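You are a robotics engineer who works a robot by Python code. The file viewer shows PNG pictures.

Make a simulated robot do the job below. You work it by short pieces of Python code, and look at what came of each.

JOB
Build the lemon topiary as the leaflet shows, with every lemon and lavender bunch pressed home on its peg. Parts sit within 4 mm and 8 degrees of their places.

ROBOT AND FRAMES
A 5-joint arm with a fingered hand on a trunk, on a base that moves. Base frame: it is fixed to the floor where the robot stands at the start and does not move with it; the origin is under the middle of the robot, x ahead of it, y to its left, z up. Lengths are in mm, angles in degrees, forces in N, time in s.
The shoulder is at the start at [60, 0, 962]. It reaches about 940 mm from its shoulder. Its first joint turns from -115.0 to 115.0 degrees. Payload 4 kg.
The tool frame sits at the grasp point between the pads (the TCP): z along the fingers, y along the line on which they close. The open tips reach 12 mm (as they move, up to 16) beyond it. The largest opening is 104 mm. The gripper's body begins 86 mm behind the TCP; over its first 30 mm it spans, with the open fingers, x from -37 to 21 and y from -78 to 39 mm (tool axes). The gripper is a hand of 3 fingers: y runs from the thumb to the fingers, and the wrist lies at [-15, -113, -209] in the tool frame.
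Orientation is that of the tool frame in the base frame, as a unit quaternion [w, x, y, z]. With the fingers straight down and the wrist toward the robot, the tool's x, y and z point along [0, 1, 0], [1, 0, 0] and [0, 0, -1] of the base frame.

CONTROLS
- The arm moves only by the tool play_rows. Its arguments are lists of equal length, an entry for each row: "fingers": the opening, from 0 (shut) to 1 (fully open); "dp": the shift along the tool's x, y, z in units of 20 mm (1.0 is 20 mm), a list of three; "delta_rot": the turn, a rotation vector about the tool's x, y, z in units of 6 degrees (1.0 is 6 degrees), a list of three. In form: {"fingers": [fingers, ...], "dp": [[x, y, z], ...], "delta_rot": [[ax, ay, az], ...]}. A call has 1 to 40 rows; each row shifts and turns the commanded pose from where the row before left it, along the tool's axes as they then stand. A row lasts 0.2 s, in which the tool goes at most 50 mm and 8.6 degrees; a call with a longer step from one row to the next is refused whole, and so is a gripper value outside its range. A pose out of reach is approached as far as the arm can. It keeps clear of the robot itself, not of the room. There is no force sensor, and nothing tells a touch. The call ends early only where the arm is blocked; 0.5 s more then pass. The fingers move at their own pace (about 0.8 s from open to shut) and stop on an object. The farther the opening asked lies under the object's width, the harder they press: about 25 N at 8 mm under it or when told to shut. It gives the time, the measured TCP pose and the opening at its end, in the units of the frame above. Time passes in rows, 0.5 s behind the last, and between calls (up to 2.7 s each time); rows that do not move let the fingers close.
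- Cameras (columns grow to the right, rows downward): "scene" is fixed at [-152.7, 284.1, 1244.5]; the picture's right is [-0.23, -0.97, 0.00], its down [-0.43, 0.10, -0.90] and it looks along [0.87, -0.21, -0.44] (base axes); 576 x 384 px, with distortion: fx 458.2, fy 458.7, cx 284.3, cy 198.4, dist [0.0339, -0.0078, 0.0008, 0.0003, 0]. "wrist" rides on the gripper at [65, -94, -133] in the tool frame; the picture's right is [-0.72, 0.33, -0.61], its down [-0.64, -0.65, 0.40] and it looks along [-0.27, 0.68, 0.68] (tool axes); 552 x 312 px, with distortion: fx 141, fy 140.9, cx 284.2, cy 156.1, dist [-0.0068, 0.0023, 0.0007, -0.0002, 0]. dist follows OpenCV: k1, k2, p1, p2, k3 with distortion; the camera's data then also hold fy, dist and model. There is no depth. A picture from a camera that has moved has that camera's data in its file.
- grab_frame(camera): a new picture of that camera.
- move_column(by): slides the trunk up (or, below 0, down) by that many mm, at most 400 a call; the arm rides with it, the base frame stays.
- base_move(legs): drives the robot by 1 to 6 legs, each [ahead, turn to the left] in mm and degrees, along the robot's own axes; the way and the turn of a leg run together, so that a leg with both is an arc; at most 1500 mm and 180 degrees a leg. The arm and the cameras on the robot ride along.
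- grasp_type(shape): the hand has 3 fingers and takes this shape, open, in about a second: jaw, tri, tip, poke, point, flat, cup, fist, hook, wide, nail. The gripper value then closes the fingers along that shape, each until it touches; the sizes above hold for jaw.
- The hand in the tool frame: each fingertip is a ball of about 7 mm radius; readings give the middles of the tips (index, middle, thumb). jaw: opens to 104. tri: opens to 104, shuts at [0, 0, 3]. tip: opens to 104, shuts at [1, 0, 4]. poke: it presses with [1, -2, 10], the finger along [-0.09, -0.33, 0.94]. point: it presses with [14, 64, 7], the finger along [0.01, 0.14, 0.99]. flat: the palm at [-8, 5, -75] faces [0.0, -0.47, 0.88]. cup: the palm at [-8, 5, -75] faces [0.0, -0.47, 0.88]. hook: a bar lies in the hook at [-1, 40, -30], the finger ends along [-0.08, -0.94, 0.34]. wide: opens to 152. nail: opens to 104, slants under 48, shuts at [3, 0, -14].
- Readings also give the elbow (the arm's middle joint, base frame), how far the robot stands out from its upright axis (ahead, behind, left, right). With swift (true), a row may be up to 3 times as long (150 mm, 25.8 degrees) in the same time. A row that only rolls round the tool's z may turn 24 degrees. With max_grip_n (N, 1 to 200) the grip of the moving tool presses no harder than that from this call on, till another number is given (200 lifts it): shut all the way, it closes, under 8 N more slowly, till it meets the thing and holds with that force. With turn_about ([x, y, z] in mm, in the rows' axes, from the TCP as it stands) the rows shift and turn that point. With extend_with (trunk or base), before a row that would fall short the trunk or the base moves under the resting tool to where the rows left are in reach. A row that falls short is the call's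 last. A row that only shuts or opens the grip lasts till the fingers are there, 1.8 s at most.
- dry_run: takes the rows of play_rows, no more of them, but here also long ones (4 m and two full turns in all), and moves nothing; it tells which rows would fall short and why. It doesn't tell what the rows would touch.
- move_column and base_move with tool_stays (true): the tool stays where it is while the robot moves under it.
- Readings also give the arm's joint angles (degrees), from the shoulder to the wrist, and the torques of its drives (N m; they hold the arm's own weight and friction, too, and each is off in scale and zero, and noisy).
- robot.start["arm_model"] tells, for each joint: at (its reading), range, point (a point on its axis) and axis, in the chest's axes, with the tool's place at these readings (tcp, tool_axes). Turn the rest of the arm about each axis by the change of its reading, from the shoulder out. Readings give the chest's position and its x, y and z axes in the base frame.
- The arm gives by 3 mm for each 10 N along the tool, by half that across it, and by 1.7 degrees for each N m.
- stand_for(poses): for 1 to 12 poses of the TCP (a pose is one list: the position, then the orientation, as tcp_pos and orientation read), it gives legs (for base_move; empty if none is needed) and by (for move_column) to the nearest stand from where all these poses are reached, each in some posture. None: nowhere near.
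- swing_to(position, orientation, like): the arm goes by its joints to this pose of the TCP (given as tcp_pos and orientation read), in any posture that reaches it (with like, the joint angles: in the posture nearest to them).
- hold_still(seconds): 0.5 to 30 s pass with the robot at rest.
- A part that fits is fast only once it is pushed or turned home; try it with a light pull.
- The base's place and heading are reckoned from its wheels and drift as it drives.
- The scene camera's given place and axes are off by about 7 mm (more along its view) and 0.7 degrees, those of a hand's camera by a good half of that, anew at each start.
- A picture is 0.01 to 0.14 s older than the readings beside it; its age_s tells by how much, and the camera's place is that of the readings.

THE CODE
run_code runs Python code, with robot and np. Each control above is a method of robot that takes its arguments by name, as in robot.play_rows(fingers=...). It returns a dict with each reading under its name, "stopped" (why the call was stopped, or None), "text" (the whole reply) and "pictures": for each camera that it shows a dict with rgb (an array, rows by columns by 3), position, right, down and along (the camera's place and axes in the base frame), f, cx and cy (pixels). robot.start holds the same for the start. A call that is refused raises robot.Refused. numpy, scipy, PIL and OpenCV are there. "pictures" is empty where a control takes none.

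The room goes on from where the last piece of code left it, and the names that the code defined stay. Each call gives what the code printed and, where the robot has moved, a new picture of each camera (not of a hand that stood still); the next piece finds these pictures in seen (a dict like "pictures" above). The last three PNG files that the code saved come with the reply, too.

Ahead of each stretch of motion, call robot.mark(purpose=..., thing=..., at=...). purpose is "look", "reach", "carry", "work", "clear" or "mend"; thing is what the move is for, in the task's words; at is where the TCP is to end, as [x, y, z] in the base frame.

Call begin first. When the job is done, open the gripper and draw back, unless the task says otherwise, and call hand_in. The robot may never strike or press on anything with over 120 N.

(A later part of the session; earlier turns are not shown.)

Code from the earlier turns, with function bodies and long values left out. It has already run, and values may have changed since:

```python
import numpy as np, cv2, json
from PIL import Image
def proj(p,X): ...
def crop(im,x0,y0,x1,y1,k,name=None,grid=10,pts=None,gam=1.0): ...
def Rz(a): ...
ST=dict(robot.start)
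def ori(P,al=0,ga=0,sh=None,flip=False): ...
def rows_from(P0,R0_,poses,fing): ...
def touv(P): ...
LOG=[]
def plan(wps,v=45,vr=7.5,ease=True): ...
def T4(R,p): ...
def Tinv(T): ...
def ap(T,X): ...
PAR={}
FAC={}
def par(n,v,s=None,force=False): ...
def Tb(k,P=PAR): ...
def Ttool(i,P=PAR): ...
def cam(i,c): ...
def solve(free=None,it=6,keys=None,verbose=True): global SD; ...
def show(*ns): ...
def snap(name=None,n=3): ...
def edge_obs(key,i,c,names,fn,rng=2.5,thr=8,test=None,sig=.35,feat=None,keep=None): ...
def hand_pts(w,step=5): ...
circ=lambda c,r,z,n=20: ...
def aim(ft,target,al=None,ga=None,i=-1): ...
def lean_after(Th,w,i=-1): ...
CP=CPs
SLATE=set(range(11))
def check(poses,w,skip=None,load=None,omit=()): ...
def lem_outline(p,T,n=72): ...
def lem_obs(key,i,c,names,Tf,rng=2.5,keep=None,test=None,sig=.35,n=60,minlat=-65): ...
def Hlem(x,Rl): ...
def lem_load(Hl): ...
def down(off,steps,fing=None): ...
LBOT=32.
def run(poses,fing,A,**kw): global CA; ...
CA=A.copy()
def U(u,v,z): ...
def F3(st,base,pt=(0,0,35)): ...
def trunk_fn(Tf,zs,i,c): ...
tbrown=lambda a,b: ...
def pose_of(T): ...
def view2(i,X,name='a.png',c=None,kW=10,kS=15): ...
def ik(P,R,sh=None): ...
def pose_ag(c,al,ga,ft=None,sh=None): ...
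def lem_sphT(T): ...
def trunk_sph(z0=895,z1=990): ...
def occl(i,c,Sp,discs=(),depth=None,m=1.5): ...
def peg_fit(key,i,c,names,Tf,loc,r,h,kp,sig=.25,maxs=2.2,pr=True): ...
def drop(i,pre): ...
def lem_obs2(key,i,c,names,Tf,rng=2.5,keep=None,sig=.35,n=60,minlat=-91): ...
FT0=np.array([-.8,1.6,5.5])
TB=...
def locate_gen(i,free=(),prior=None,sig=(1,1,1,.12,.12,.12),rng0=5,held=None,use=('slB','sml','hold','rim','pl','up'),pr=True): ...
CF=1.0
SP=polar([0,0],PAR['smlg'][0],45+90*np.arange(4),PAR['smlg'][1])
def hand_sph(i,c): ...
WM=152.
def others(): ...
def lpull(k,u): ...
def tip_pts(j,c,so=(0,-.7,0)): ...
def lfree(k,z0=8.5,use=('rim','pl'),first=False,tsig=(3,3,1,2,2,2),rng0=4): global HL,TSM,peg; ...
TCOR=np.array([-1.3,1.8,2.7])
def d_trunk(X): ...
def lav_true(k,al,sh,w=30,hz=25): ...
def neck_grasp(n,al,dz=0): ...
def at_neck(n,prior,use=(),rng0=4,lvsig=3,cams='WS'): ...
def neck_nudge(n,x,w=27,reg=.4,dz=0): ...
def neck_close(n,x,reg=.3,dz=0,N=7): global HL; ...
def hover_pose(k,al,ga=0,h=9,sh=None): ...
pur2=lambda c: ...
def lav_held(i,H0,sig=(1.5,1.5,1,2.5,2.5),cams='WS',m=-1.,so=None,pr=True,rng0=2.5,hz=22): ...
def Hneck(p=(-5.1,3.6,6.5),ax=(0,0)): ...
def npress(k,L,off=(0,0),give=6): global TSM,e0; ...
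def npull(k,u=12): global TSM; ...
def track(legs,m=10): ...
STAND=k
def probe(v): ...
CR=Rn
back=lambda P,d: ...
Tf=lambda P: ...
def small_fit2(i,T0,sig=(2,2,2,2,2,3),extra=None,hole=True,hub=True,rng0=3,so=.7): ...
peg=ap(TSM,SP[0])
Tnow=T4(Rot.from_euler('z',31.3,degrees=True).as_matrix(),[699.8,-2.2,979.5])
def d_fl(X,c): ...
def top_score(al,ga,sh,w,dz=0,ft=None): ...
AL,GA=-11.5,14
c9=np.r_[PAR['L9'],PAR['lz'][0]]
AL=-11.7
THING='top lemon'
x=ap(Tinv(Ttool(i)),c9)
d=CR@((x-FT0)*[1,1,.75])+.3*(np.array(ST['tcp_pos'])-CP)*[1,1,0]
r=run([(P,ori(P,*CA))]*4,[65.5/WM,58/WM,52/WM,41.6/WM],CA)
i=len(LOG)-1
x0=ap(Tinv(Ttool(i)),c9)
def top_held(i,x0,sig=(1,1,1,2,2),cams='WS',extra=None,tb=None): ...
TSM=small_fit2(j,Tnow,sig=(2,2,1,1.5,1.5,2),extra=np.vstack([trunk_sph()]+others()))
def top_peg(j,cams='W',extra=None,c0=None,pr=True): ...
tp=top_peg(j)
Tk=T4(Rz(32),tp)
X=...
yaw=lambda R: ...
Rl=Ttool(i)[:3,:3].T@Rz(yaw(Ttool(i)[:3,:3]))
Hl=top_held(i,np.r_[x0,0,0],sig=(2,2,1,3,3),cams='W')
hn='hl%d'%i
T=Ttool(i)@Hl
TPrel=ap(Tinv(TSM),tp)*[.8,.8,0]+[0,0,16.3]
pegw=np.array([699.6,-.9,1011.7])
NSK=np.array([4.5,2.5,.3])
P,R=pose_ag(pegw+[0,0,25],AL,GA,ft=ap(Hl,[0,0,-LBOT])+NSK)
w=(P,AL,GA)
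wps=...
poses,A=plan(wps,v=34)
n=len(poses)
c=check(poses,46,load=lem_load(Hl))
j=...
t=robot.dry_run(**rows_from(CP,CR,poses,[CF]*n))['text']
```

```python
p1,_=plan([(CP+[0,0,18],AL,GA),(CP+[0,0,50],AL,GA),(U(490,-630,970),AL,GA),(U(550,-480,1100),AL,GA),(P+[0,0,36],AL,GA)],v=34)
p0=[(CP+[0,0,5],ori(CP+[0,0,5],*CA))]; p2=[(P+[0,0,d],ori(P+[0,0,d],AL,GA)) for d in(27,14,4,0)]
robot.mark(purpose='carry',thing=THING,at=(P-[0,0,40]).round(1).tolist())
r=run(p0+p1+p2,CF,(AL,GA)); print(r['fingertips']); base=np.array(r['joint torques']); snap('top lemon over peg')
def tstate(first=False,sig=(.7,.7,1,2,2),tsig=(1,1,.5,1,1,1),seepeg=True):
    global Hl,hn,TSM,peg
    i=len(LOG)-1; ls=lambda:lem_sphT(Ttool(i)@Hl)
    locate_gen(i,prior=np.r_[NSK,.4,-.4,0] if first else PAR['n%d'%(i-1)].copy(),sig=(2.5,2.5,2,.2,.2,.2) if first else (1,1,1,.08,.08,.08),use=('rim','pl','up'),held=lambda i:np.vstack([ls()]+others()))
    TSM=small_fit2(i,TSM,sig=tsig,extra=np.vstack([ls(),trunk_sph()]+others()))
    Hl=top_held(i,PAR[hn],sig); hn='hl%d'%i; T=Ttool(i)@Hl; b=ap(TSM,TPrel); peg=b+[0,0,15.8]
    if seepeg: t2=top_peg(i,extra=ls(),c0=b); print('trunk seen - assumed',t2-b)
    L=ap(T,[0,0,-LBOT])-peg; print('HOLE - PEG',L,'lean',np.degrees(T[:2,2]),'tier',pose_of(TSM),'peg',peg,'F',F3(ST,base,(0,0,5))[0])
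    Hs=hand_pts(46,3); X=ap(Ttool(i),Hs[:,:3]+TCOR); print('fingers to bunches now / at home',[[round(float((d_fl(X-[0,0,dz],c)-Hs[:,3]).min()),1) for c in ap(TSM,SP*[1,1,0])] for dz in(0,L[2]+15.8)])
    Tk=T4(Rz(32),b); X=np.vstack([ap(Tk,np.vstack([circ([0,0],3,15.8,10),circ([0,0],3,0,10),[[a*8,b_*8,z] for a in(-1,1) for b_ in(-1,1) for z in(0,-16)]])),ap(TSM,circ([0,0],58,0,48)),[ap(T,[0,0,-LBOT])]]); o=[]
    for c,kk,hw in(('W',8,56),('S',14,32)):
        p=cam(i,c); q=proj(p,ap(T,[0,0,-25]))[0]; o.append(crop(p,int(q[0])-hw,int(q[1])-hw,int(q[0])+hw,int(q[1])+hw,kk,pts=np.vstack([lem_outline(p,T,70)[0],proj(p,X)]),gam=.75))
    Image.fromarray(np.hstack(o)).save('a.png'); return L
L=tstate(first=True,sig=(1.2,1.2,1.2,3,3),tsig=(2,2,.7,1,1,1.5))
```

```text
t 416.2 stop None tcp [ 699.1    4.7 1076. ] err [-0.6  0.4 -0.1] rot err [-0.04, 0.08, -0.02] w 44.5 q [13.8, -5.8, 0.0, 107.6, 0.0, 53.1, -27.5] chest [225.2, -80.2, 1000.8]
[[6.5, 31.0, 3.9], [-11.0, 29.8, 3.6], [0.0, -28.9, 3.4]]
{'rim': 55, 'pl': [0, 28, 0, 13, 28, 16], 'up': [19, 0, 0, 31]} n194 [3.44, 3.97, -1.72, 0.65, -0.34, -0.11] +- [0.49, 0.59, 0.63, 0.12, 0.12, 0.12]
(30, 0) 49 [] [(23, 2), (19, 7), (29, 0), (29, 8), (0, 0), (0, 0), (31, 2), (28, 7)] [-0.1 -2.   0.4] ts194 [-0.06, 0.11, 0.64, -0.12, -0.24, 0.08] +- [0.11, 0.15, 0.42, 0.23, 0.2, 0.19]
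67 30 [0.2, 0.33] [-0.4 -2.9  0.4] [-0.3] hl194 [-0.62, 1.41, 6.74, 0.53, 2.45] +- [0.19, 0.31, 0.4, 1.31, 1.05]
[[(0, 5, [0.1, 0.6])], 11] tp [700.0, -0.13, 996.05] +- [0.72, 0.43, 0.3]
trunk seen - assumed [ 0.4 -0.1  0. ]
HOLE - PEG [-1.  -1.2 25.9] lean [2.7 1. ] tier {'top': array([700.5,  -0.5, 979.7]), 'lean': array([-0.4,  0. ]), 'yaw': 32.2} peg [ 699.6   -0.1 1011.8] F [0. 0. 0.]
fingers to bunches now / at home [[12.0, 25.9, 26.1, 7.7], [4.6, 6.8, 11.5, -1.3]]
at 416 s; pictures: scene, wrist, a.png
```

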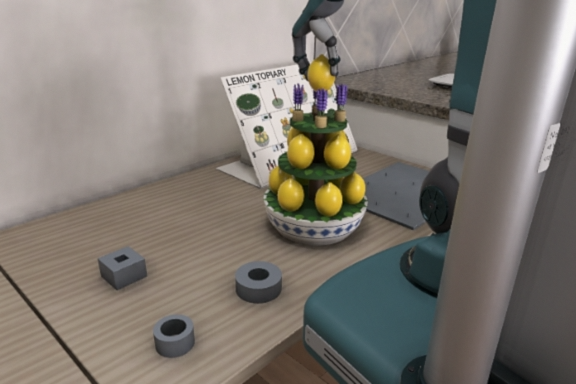

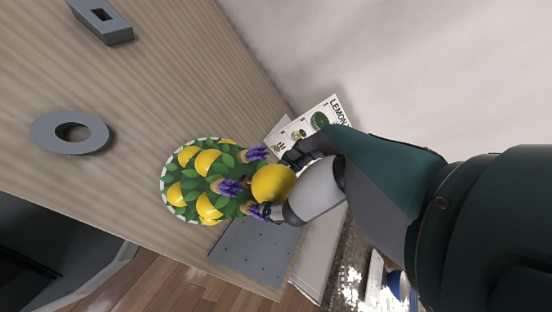

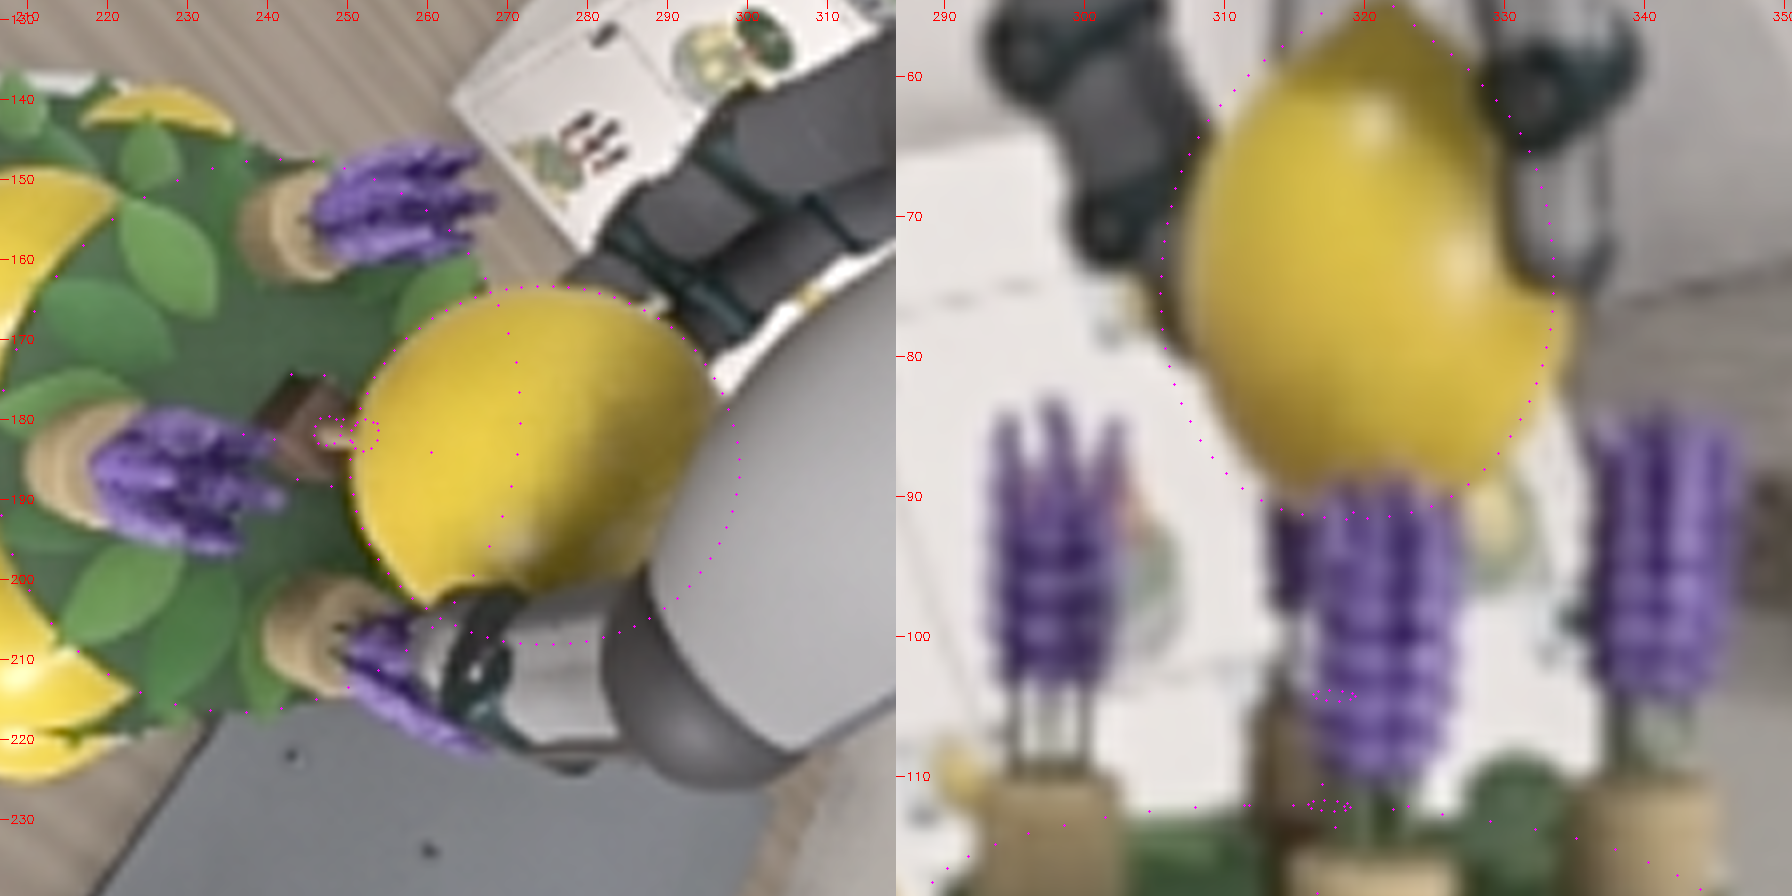

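```python
i=len(LOG)-1; ft=ap(Hl,[0,0,-LBOT]); Hs=hand_pts(46,3)
def tscore(al,ga):
    w=aim(ft,peg+[0,0,-15.8],al,ga); Rn=Ttool(i)[:3,:3]@CR.T@ori(*w); Pn=peg+[0,0,-15.8]-Rn@ft
    X=(Hs[:,:3]+TCOR)@Rn.T+Pn
    return np.min([[(d_fl(X+[0,0,dz],c)-Hs[:,3]).min() for c in ap(TSM,SP*[1,1,0])] for dz in(0,8,16)],0).round(1),lean_after(Hl,w)[0].round(1)
for ga in(14,15.5,17):
    for al in(-11,-11.7,-12.4,-13.1): print(ga,al,*tscore(al,ga))
```

```text
14 -11 [ 6.2  6.3 12.3 -1.9] [3.1 0.4]
14 -11.7 [ 4.8  6.4 12.  -0.7] [2.7 1. ]
14 -12.4 [ 3.4  6.6 11.8  0.4] [2.4 1.7]
14 -13.1 [ 1.9  6.6 11.5  1.6] [2.  2.3]
15.5 -11 [ 5.6  7.2 11.7 -1.1] [4.4 1.2]
15.5 -11.7 [ 4.1  7.3 11.4  0.1] [4.  1.9]
15.5 -12.4 [ 2.7  7.4 11.2  1.3] [3.6 2.5]
15.5 -13.1 [ 1.3  7.5 10.9  2.5] [3.2 3.2]
17 -11 [ 4.8  8.2 11.1 -0.1] [5.6 2.1]
17 -11.7 [ 3.3  8.3 10.8  1.2] [5.2 2.8]
17 -12.4 [ 1.9  8.4 10.6  2.4] [4.8 3.5]
17 -13.1 [ 0.4  8.5 10.4  3.7] [4.3 4.1]
at 416 s; pictures: none, as the robot has not moved
```

```python
print(tscore(-13,13.4))
w=aim(ft,peg+[0,0,3],-13,13.4); e=np.array(ST['tcp_pos'])-CP; P=w[0]+.3*e*[1,1,0]; print('shift',P-CP)
poses=[(np.r_[P[:2],CP[2]+(P[2]-CP[2])*t],) for t in(.3,.65,.9,1)]; poses=[(p[0],ori(p[0],*w[1:])) for p in poses]
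run(poses,CF,w[1:]); snap('over peg'); L=tstate(seepeg=True)
```

```text
(array([ 2.3,  6.3, 11.8,  1.1]), array([1.5, 1.9]))
shift [ -0.1   1.8 -22.9]
t 417.2 stop None tcp [ 698.5    6.2 1054. ] err [-1.1  0.1  0.7] rot err [-0.12, 0.17, 0.12] w 44.5 q [13.3, -6.0, 0.0, 111.4, 0.0, 48.4, -29.8] chest [225.2, -80.2, 1000.8]
{'rim': 52, 'pl': [0, 29, 0, 12, 29, 16], 'up': [20, 0, 0, 33]} n195 [3.46, 3.92, -1.89, 0.69, -0.32, -0.13] +- [0.27, 0.31, 0.48, 0.07, 0.07, 0.07]
(31, 0) 49 [] [(15, 2), (19, 4), (31, 2), (28, 8), (0, 0), (0, 0), (31, 2), (29, 7)] [-0.1 -1.9  0.2] ts195 [-0.01, -0.02, 0.2, 0.01, 0.02, 0.18] +- [0.1, 0.14, 0.35, 0.23, 0.2, 0.18]
66 31 [0.21, 0.31] [-0.2 -2.4  0.2] [-0.4] hl195 [-0.72, 1.3, 6.56, 1.17, 3.81] +- [0.17, 0.28, 0.37, 1.13, 0.92]
[[], 7] tp [698.88, 0.14, 996.23] +- [1.34, 0.6, 0.3]
trunk seen - assumed [-0.8  0.2  0. ]
HOLE - PEG [-1.  -0.3  4.9] lean [3.1 2.1] tier {'top': array([700.5,  -0.5, 979.9]), 'lean': array([-0.4,  0. ]), 'yaw': 32.3} peg [ 699.7   -0.1 1012. ] F [-0.9 -0.7  1.9]
fingers to bunches now / at home [[3.9, 12.8, 14.0, 1.2], [2.1, 6.2, 11.9, 1.1]]
at 417 s; pictures: scene, wrist, a.png
```

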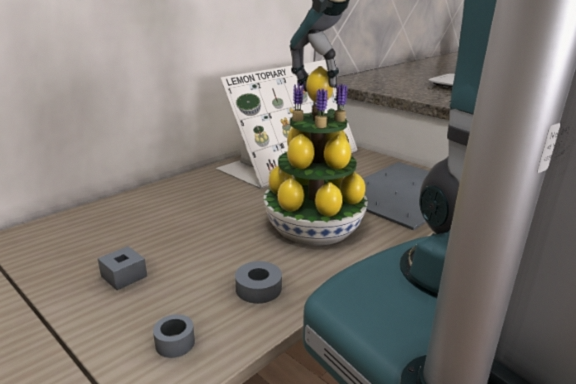

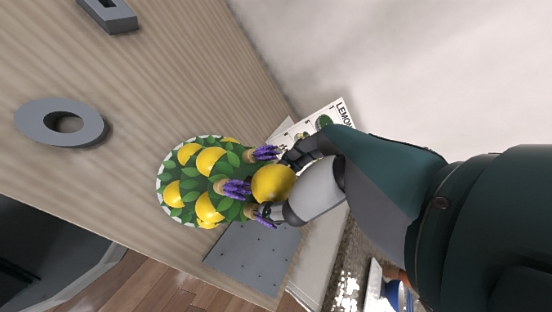

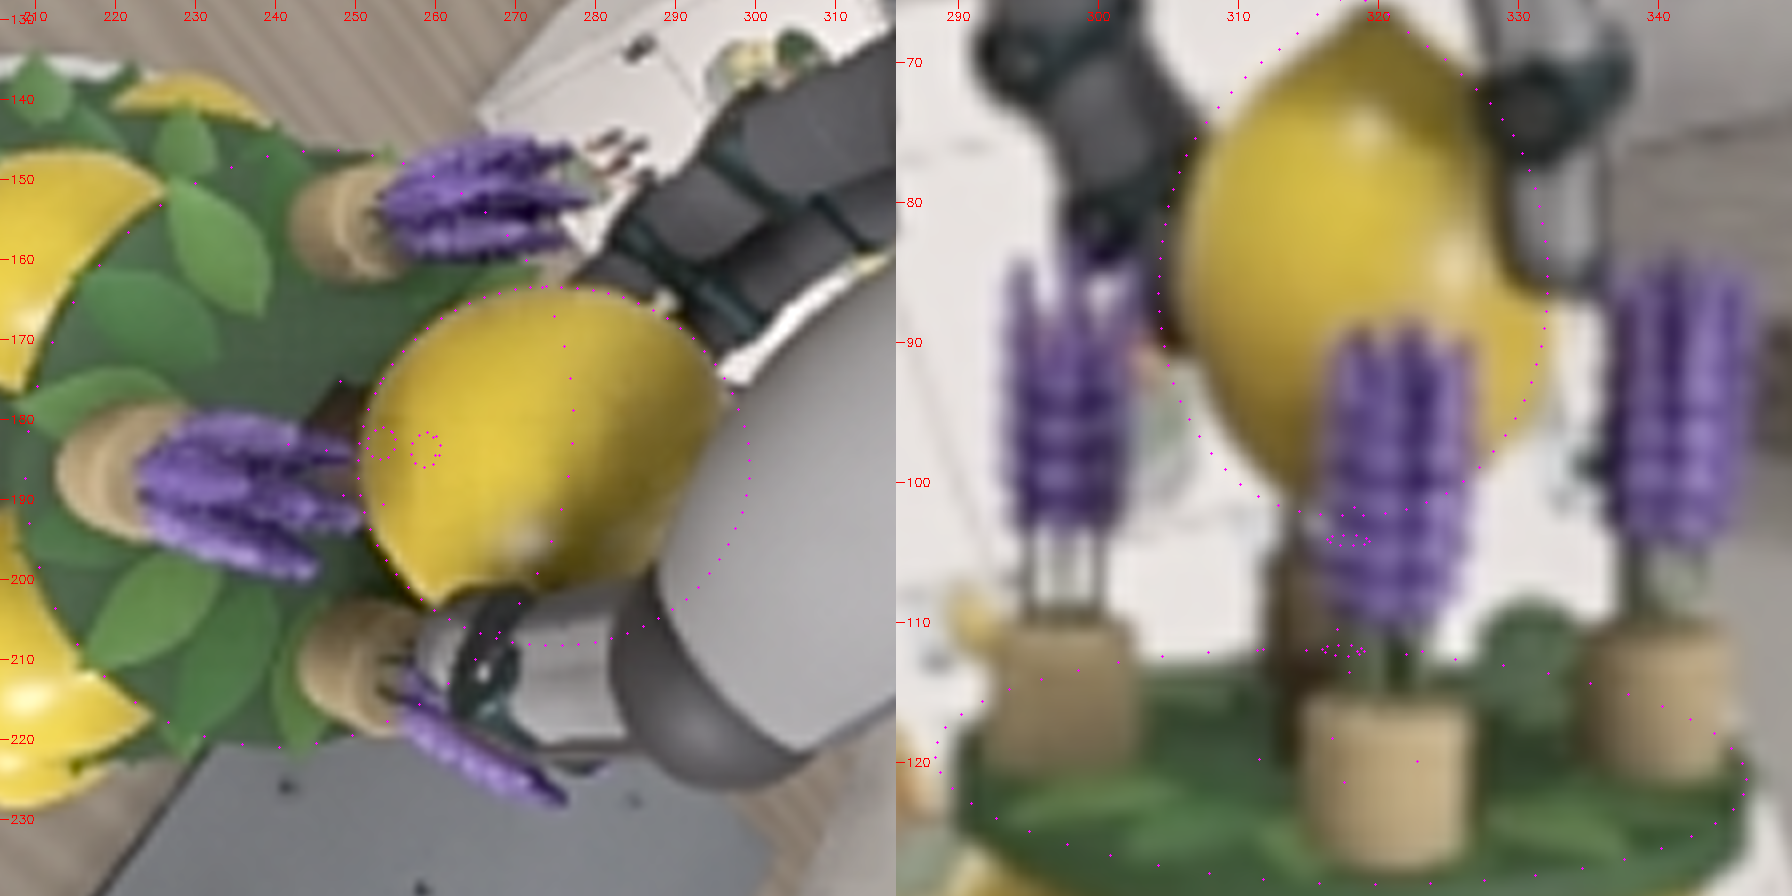

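```python
down((.2,.2),[3,L[2]+2,L[2]+6.5]); snap('entered'); L=tstate(sig=(.5,.5,.7,1.2,1.2),seepeg=False)
```

```text
t 418.2 stop None tcp [ 701.4    6.5 1041.7] err [ 1.6  0.2 -0.2] rot err [-0.12, 0.17, 0.1] w 44.6 q [13.4, -5.3, 0.0, 112.8, 0.0, 46.4, -29.8] chest [225.3, -80.1, 1000.8]
{'rim': 57, 'pl': [0, 29, 0, 11, 29, 16], 'up': [20, 0, 0, 32]} n196 [3.28, 3.42, -1.54, 0.72, -0.33, -0.14] +- [0.25, 0.3, 0.45, 0.07, 0.07, 0.07]
(33, 0) 48 [] [(15, 2), (19, 4), (30, 2), (28, 8), (0, 0), (0, 0), (29, 2), (24, 8)] [-0.2 -2.1  0.1] ts196 [0.27, -0.07, -0.01, 0.03, 0.2, -0.05] +- [0.1, 0.14, 0.34, 0.23, 0.2, 0.18]
54 28 [0.22, 0.19] [-0.2 -2.3  0.3] [-0.4] hl196 [-0.66, 1.16, 6.52, 1.72, 3.47] +- [0.14, 0.24, 0.32, 0.87, 0.78]
HOLE - PEG [-0.2 -0.3 -7.7] lean [3.2 1.5] tier {'top': array([700.7,  -0.4, 979.9]), 'lean': array([-0.2,  0.1]), 'yaw': 32.3} peg [ 700.    0. 1012.] F [-1.3  0.4  1.8]
fingers to bunches now / at home [[3.4, 9.0, 11.1, 0.4], [3.2, 7.1, 11.1, 0.4]]
at 418 s; pictures: scene, wrist, a.png
```

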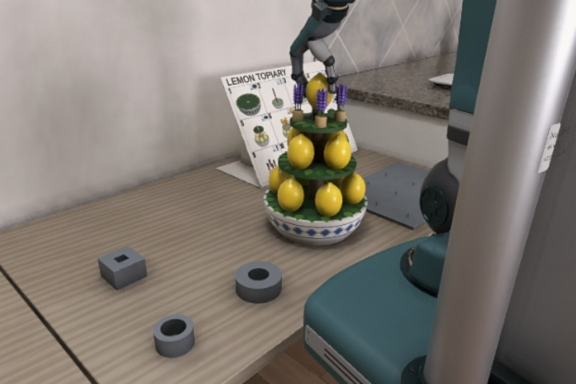

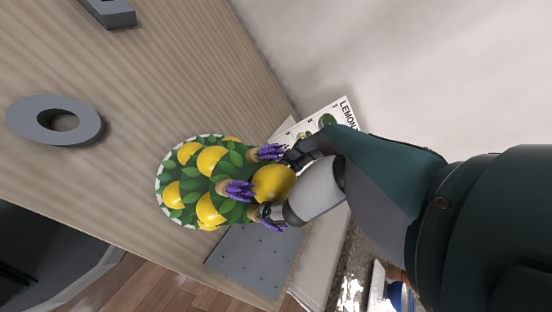

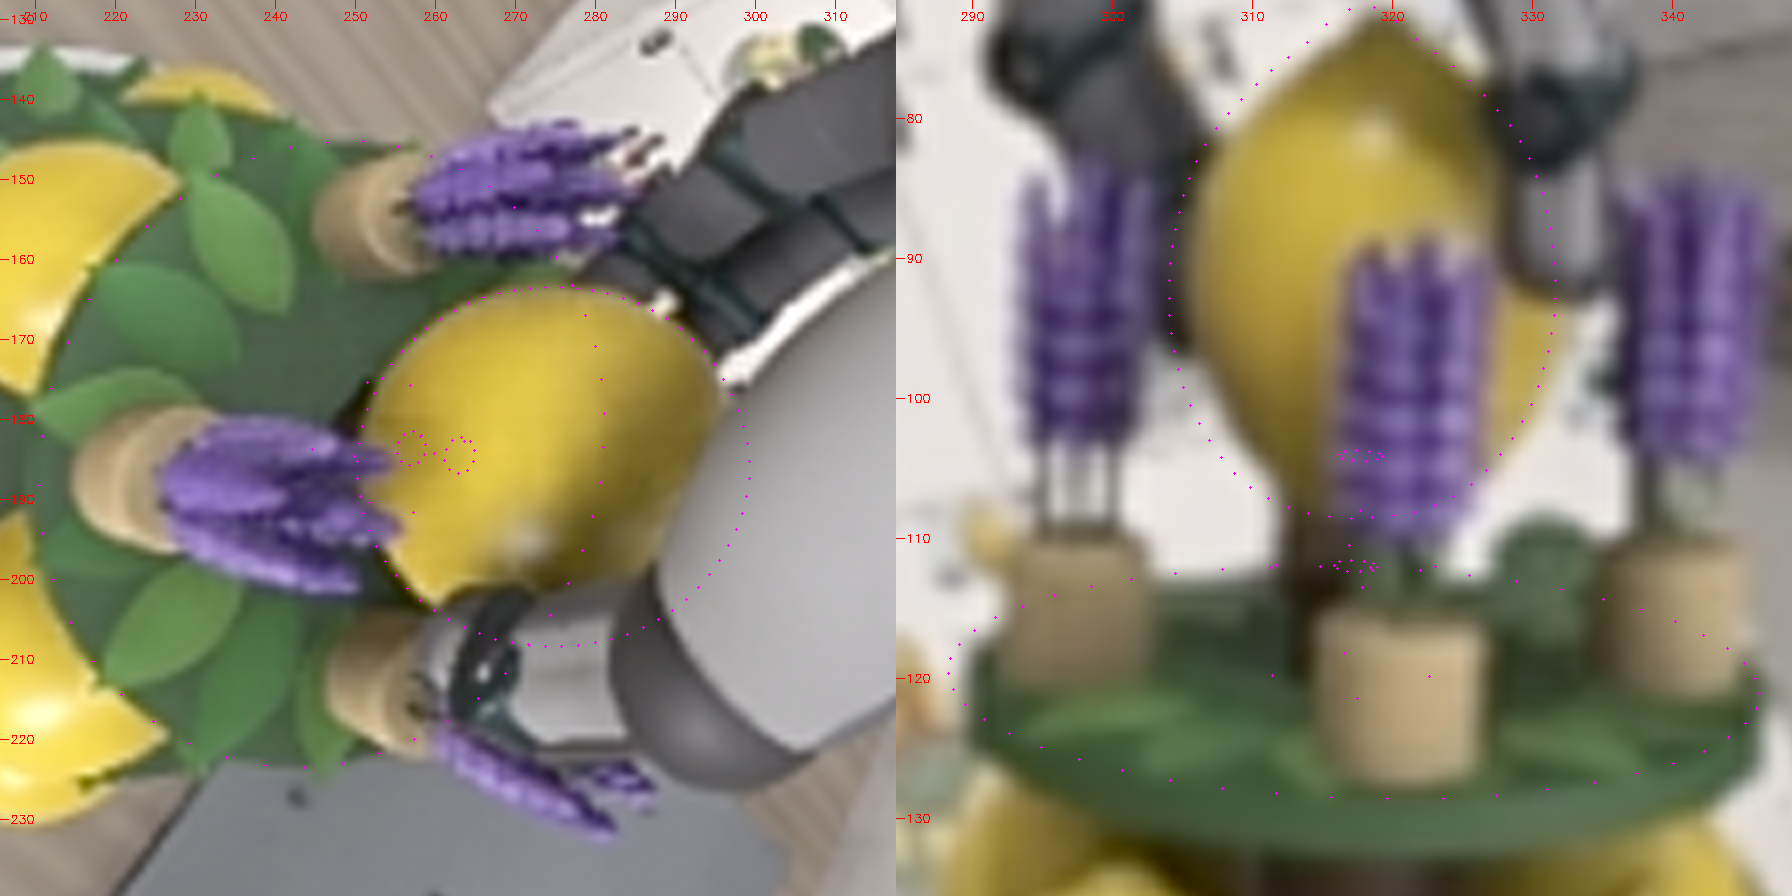

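```python
e0=(np.array(ST['tcp_pos'])-CP)[2]; D=15.8+L[2]+6.8
robot.mark(purpose='work',thing=THING,at=(CP-[0,0,15.8+L[2]]).round(1).tolist())
r=down((-.6,0),D*np.array([.25,.5,.7,.87,1])); snap('pressed'); L=tstate(sig=(1,1,1.5,2,2),seepeg=False); print('give',round((np.array(r['tcp_pos'])-CP)[2]-e0,1),r['fingertips'])
```

```text
t 419.5 stop None tcp [ 700.3    5.6 1033.2] err [ 1.1 -0.7  6.2] rot err [-0.12, -0.1, 0.04] w 45.3 q [13.3, -5.1, 0.0, 114.3, 0.0, 44.4, -29.7] chest [224.8, -80.3, 1000.9]
{'rim': 58, 'pl': [0, 29, 0, 11, 30, 16], 'up': [21, 0, 0, 32]} n197 [4.02, 4.41, -1.16, 0.7, -0.25, -0.17] +- [0.24, 0.28, 0.43, 0.07, 0.07, 0.07]
(32, 0) 46 [] [(14, 2), (18, 4), (31, 2), (29, 8), (0, 0), (0, 0), (25, 3), (30, 7)] [-0.2 -1.8  0.2] ts197 [-0.05, 0.58, 0.12, -0.23, -0.41, -0.02] +- [0.1, 0.14, 0.33, 0.24, 0.22, 0.17]
45 32 [0.19, 0.25] [-0.3 -2.2  0.3] [-0.4] hl197 [-1.3, 0.71, 5.31, 3.17, 3.03] +- [0.21, 0.39, 0.45, 1.25, 1.15]
HOLE - PEG [ -0.2   0.1 -16.5] lean [ 3.2 -0.1] tier {'top': array([700.4,   0. , 980. ]), 'lean': array([-0.7,  0.1]), 'yaw': 32.3} peg [ 699.5    0.5 1012.1] F [ 1.5  0.7 10.1]
fingers to bunches now / at home [[2.3, 7.2, 10.9, 0.3], [2.6, 7.2, 10.9, 0.3]]
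give 6.4 [[6.5, 31.0, 3.9], [-10.3, 29.1, 2.6], [0.7, -30.1, 3.3]]
at 420 s; pictures: scene, wrist, a.png
```

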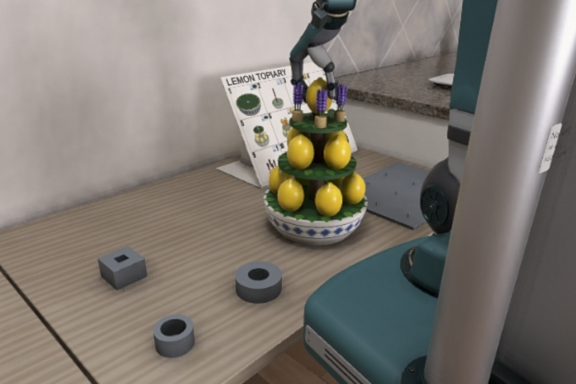

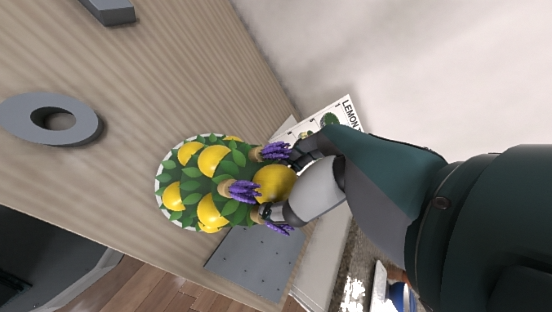

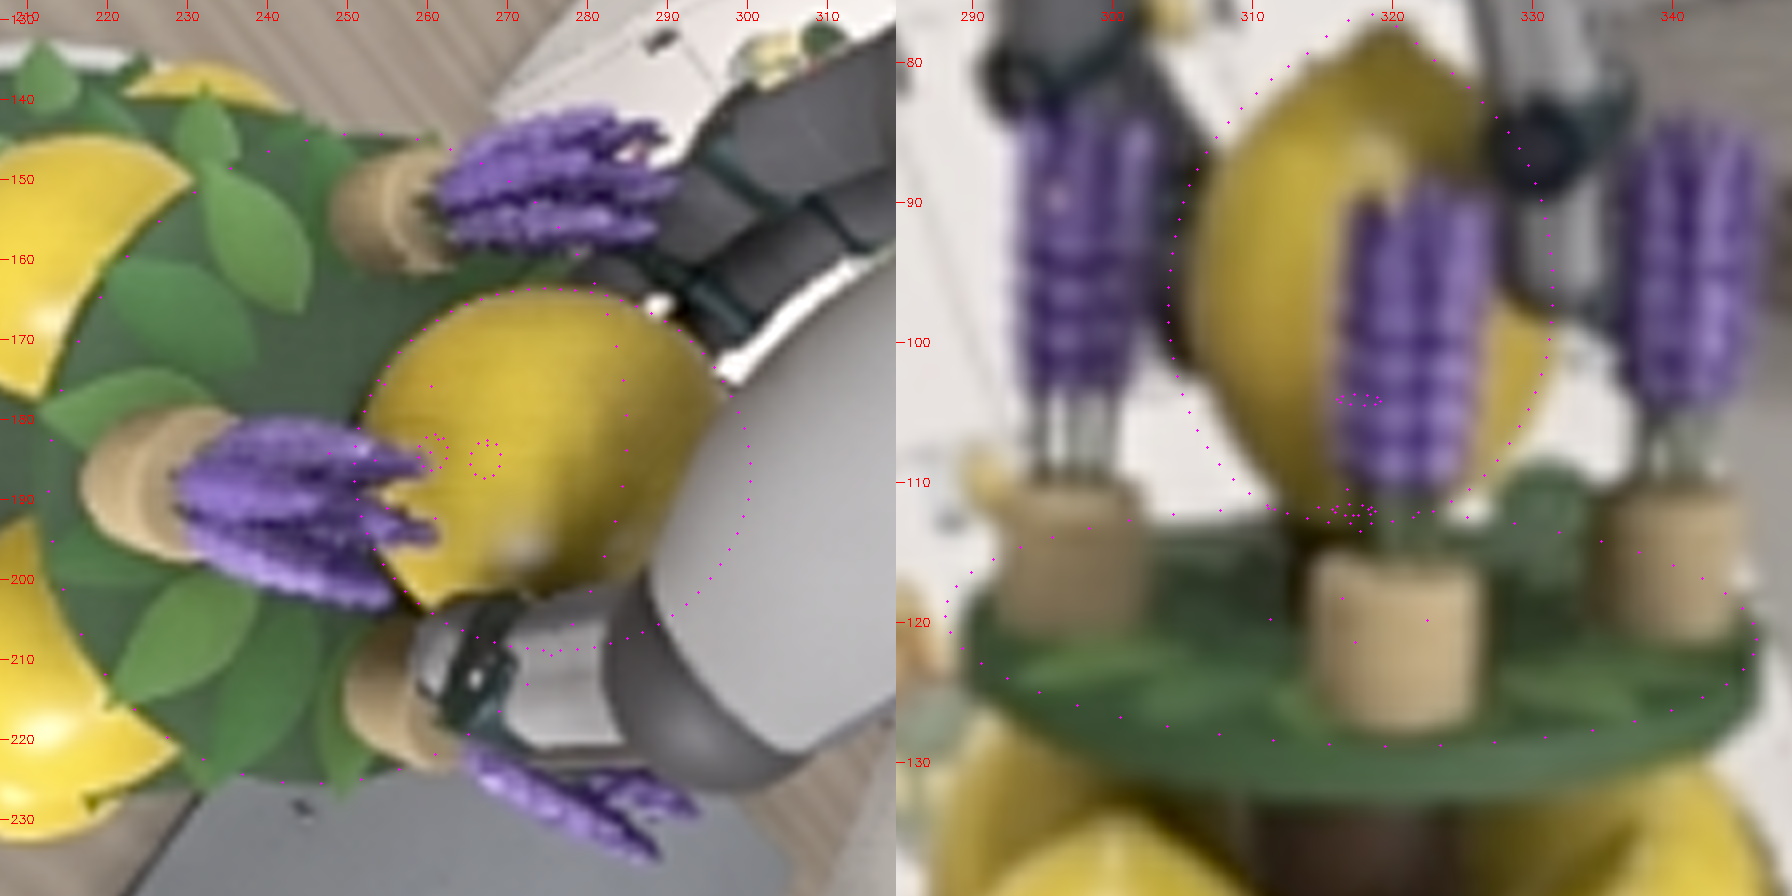

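```python
u=10.5; r=down([0,0],[-u*.4,-u*.75,-u]); snap('pulled',n=6); L=tstate(sig=(1,1,1.5,2,2),seepeg=False); print('give',round((np.array(r['tcp_pos'])-CP)[2]-e0,1),r['fingertips'])
o=[crop(LOG[j]['S'],302,100,332,128,20,gam=.55) for j in (196,-2,-1)]
o2=[crop(LOG[j]['W'],238,168,268,196,20,gam=.55) for j in (196,-2,-1)]
Image.fromarray(np.vstack([np.hstack(o),np.hstack(o2)])).save('b.png')
```

```text
t 420.5 stop None tcp [ 700.7    5.9 1039.2] err [ 1.5 -0.4  1.7] rot err [-0.23, 0.22, 0.08] w 44.8 q [13.3, -5.3, 0.0, 113.3, 0.0, 45.8, -29.7] chest [225.4, -80.2, 1000.7]
{'rim': 54, 'pl': [0, 29, 0, 11, 29, 17], 'up': [21, 0, 0, 32]} n198 [3.66, 4.13, -0.43, 0.7, -0.23, -0.17] +- [0.25, 0.29, 0.44, 0.07, 0.07, 0.07]
(31, 0) 47 [] [(15, 2), (18, 4), (30, 2), (27, 8), (0, 0), (0, 0), (28, 2), (30, 6)] [-0.2 -1.8  0.1] ts198 [0.3, 0.03, 0.2, 0.05, -0.04, -0.04] +- [0.1, 0.14, 0.33, 0.25, 0.21, 0.17]
49 30 [0.22, 0.25] [-0.3 -2.   0. ] [-0.4] hl198 [-0.48, 0.92, 6.4, 4.24, 3.87] +- [0.19, 0.32, 0.4, 1.29, 1.05]
HOLE - PEG [ -1.3   0.6 -12. ] lean [ 4.9 -0.5] tier {'top': array([700.6,   0.2, 980.3]), 'lean': array([-0.7,  0. ]), 'yaw': 32.2} peg [ 699.7    0.6 1012.3] F [ 0.1 -0.1 -1. ]
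fingers to bunches now / at home [[3.4, 7.9, 10.7, 0.1], [3.2, 7.5, 10.7, 0.1]]
give 1.9 [[7.5, 30.8, 4.6], [-10.3, 29.1, 2.6], [0.7, -30.1, 3.3]]
at 421 s; pictures: scene, wrist, a.png, b.png
```

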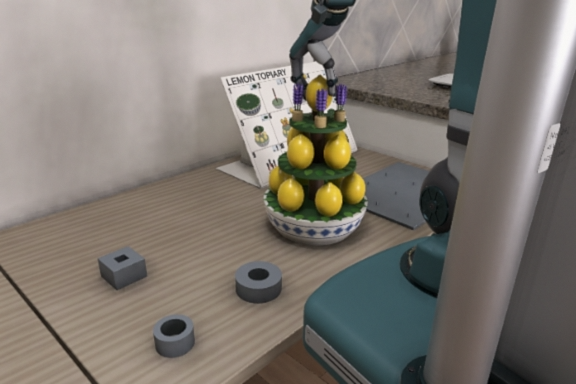

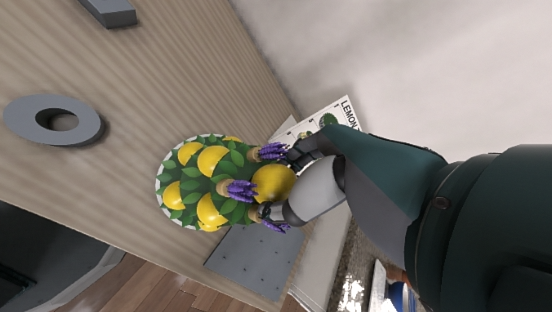

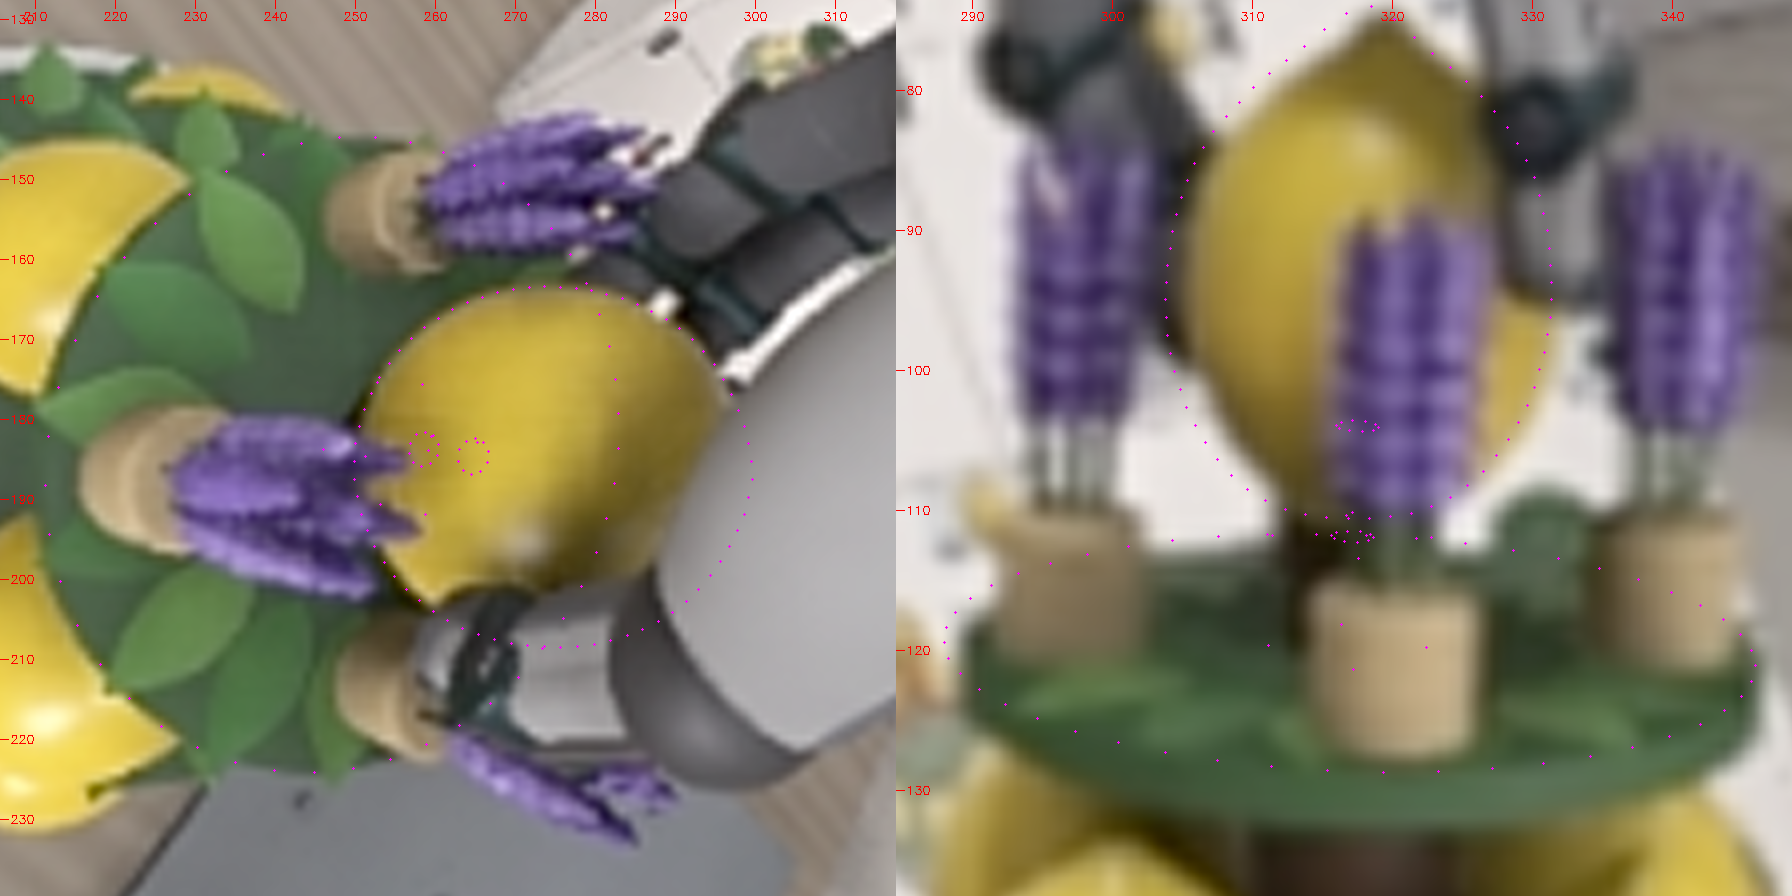

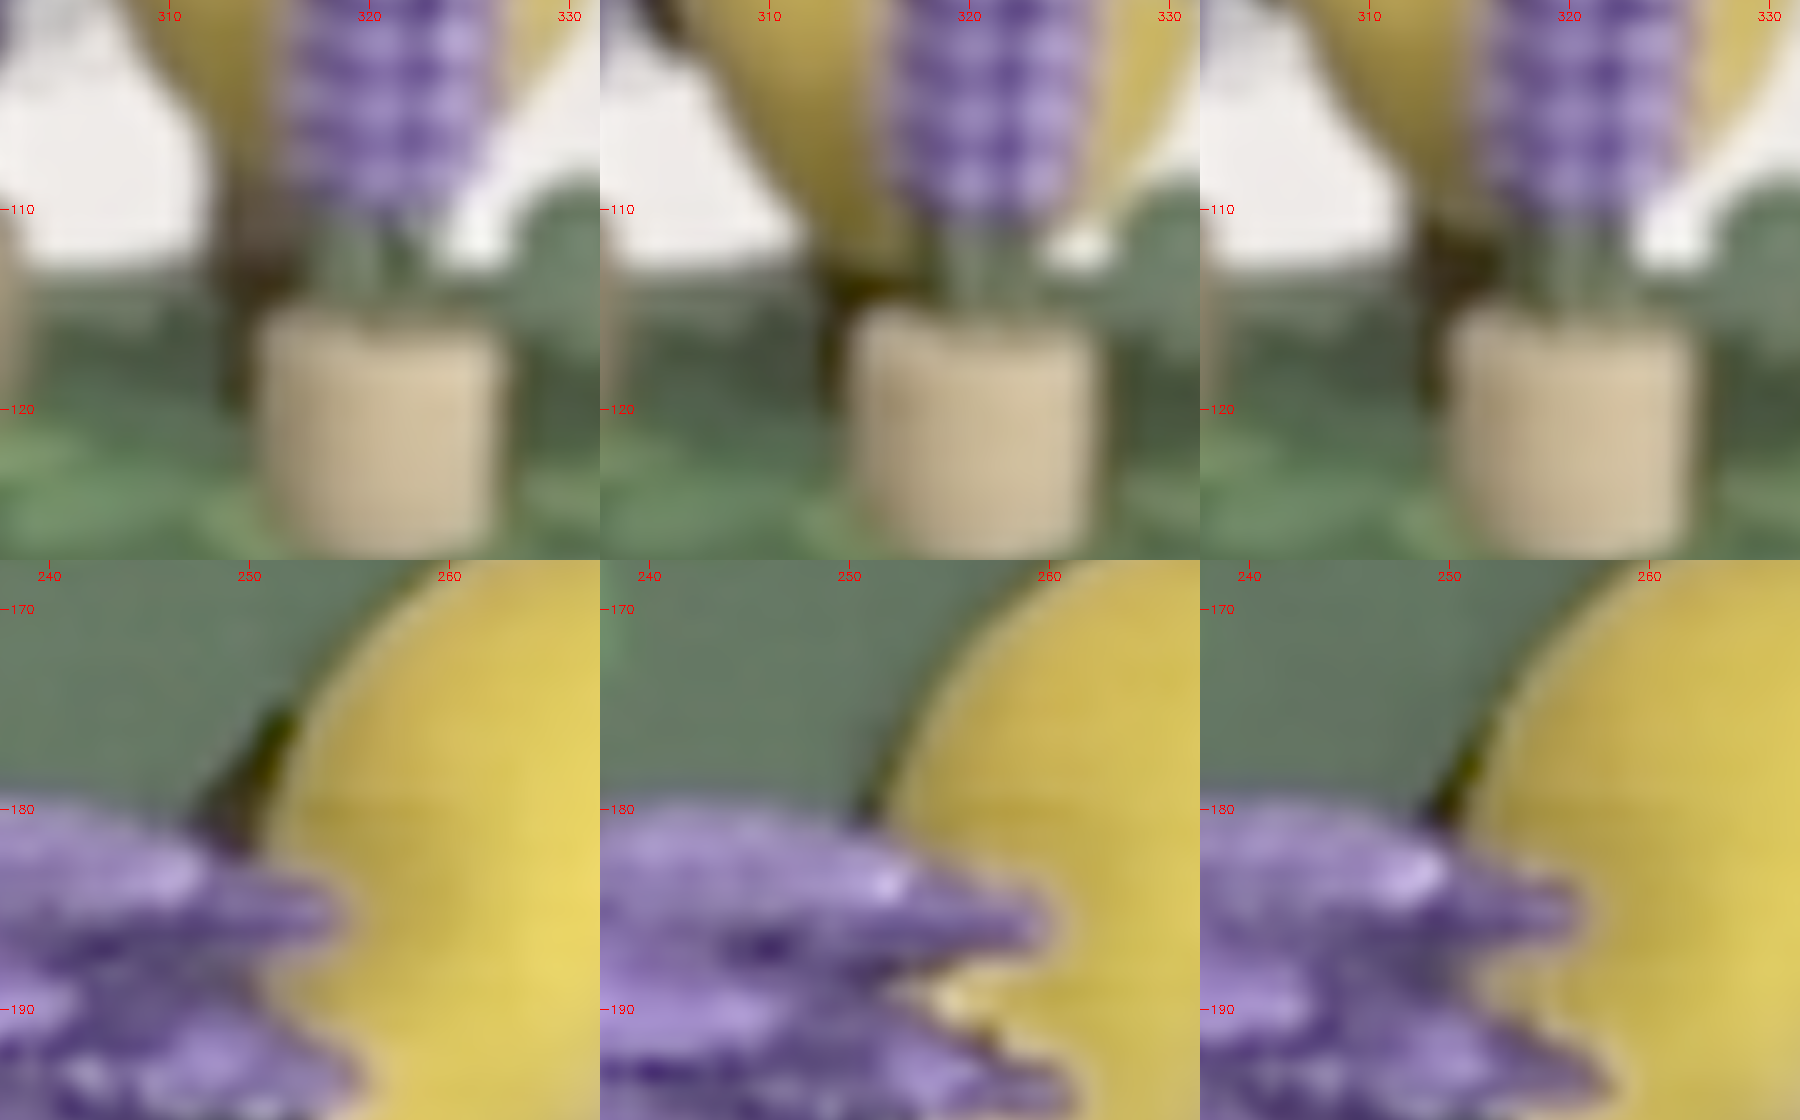

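```python
for i in (195,196,197,198):
    print(i, LOG[i]['name'], LOG[i]['CP'], LOG[i]['T'][:3,3] if np.ndim(LOG[i]['T'])==2 else LOG[i]['T'])
def rgb(i,c):
    x=LOG[i][c]
    return x['rgb'] if isinstance(x,dict) else x
for i in (196,197,198):
    A=np.asarray(rgb(i,'S'),float)
    print(i, np.round(A[104:122,313:316].mean(1).mean(1)).astype(int))
Image.fromarray(np.hstack([crop(LOG[m]['S'],296,84,332,130,14,gam=.8) for m in (196,197,198)])).save('a.png')
```

```text
195 over peg [ 699.6    6.1 1053.3] [ 700.     6.2 1055. ]
196 entered [ 699.8    6.3 1041.9] [ 701.7    6.5 1042.6]
197 pressed [ 699.2    6.3 1027. ] [ 700.8    5.7 1033.3]
198 pulled [ 699.2    6.3 1037.5] [ 701.3    6.5 1039.8]
196 [57 53 50 49 43 35 32 31 25 16 14 22 34 39 36 36 41 48]
197 [72 66 59 53 50 46 42 41 37 20 10 22 42 47 46 46 47 53]
198 [63 59 50 45 43 43 41 23 13 12 13 25 46 53 48 43 49 57]
at 421 s; pictures: a.png
```

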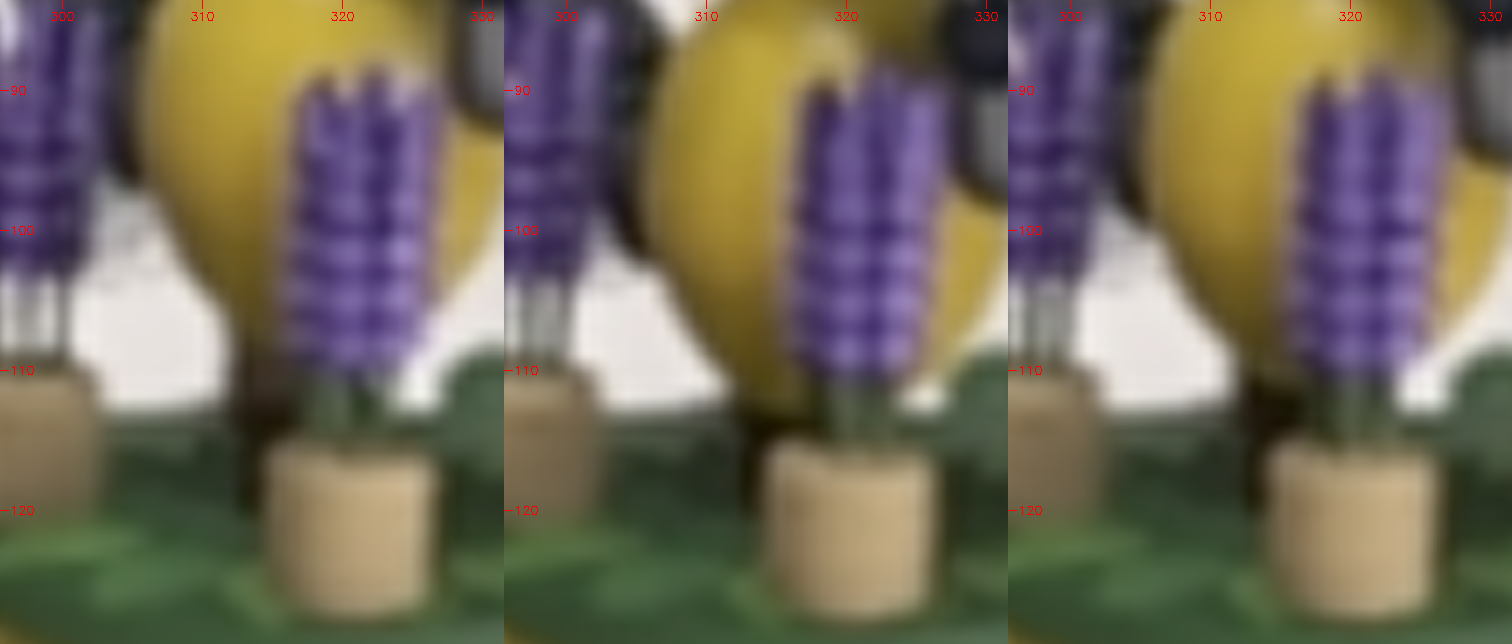

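```python
o=[]
for i in (196,197,198):
    p=cam(i,'W'); b=ap(TSM,TPrel); q=proj(p,b)[0]; print(i,q,b)
    o.append(crop(p,int(q[0])-22,int(q[1])-22,int(q[0])+22,int(q[1])+22,14,gam=.6))
o2=[]
for i in (196,197,198):
    p=cam(i,'W'); b=ap(TSM,TPrel); q=proj(p,b)[0]
    Tk=T4(Rz(32),b); X=ap(Tk,np.array([[a*8,b_*8,z] for a in(-1,1) for b_ in(-1,1) for z in(0,-16)]))
    o2.append(crop(p,int(q[0])-22,int(q[1])-22,int(q[0])+22,int(q[1])+22,14,gam=.6,pts=proj(p,X)))
Image.fromarray(np.vstack([np.hstack(o),np.hstack(o2)])).save('a.png')
```

```text
196 [256.8 183.2] [699.7   0.6 996.5]
197 [260.9 183.9] [699.7   0.6 996.5]
198 [258.5 183.7] [699.7   0.6 996.5]
at 421 s; pictures: a.png
```

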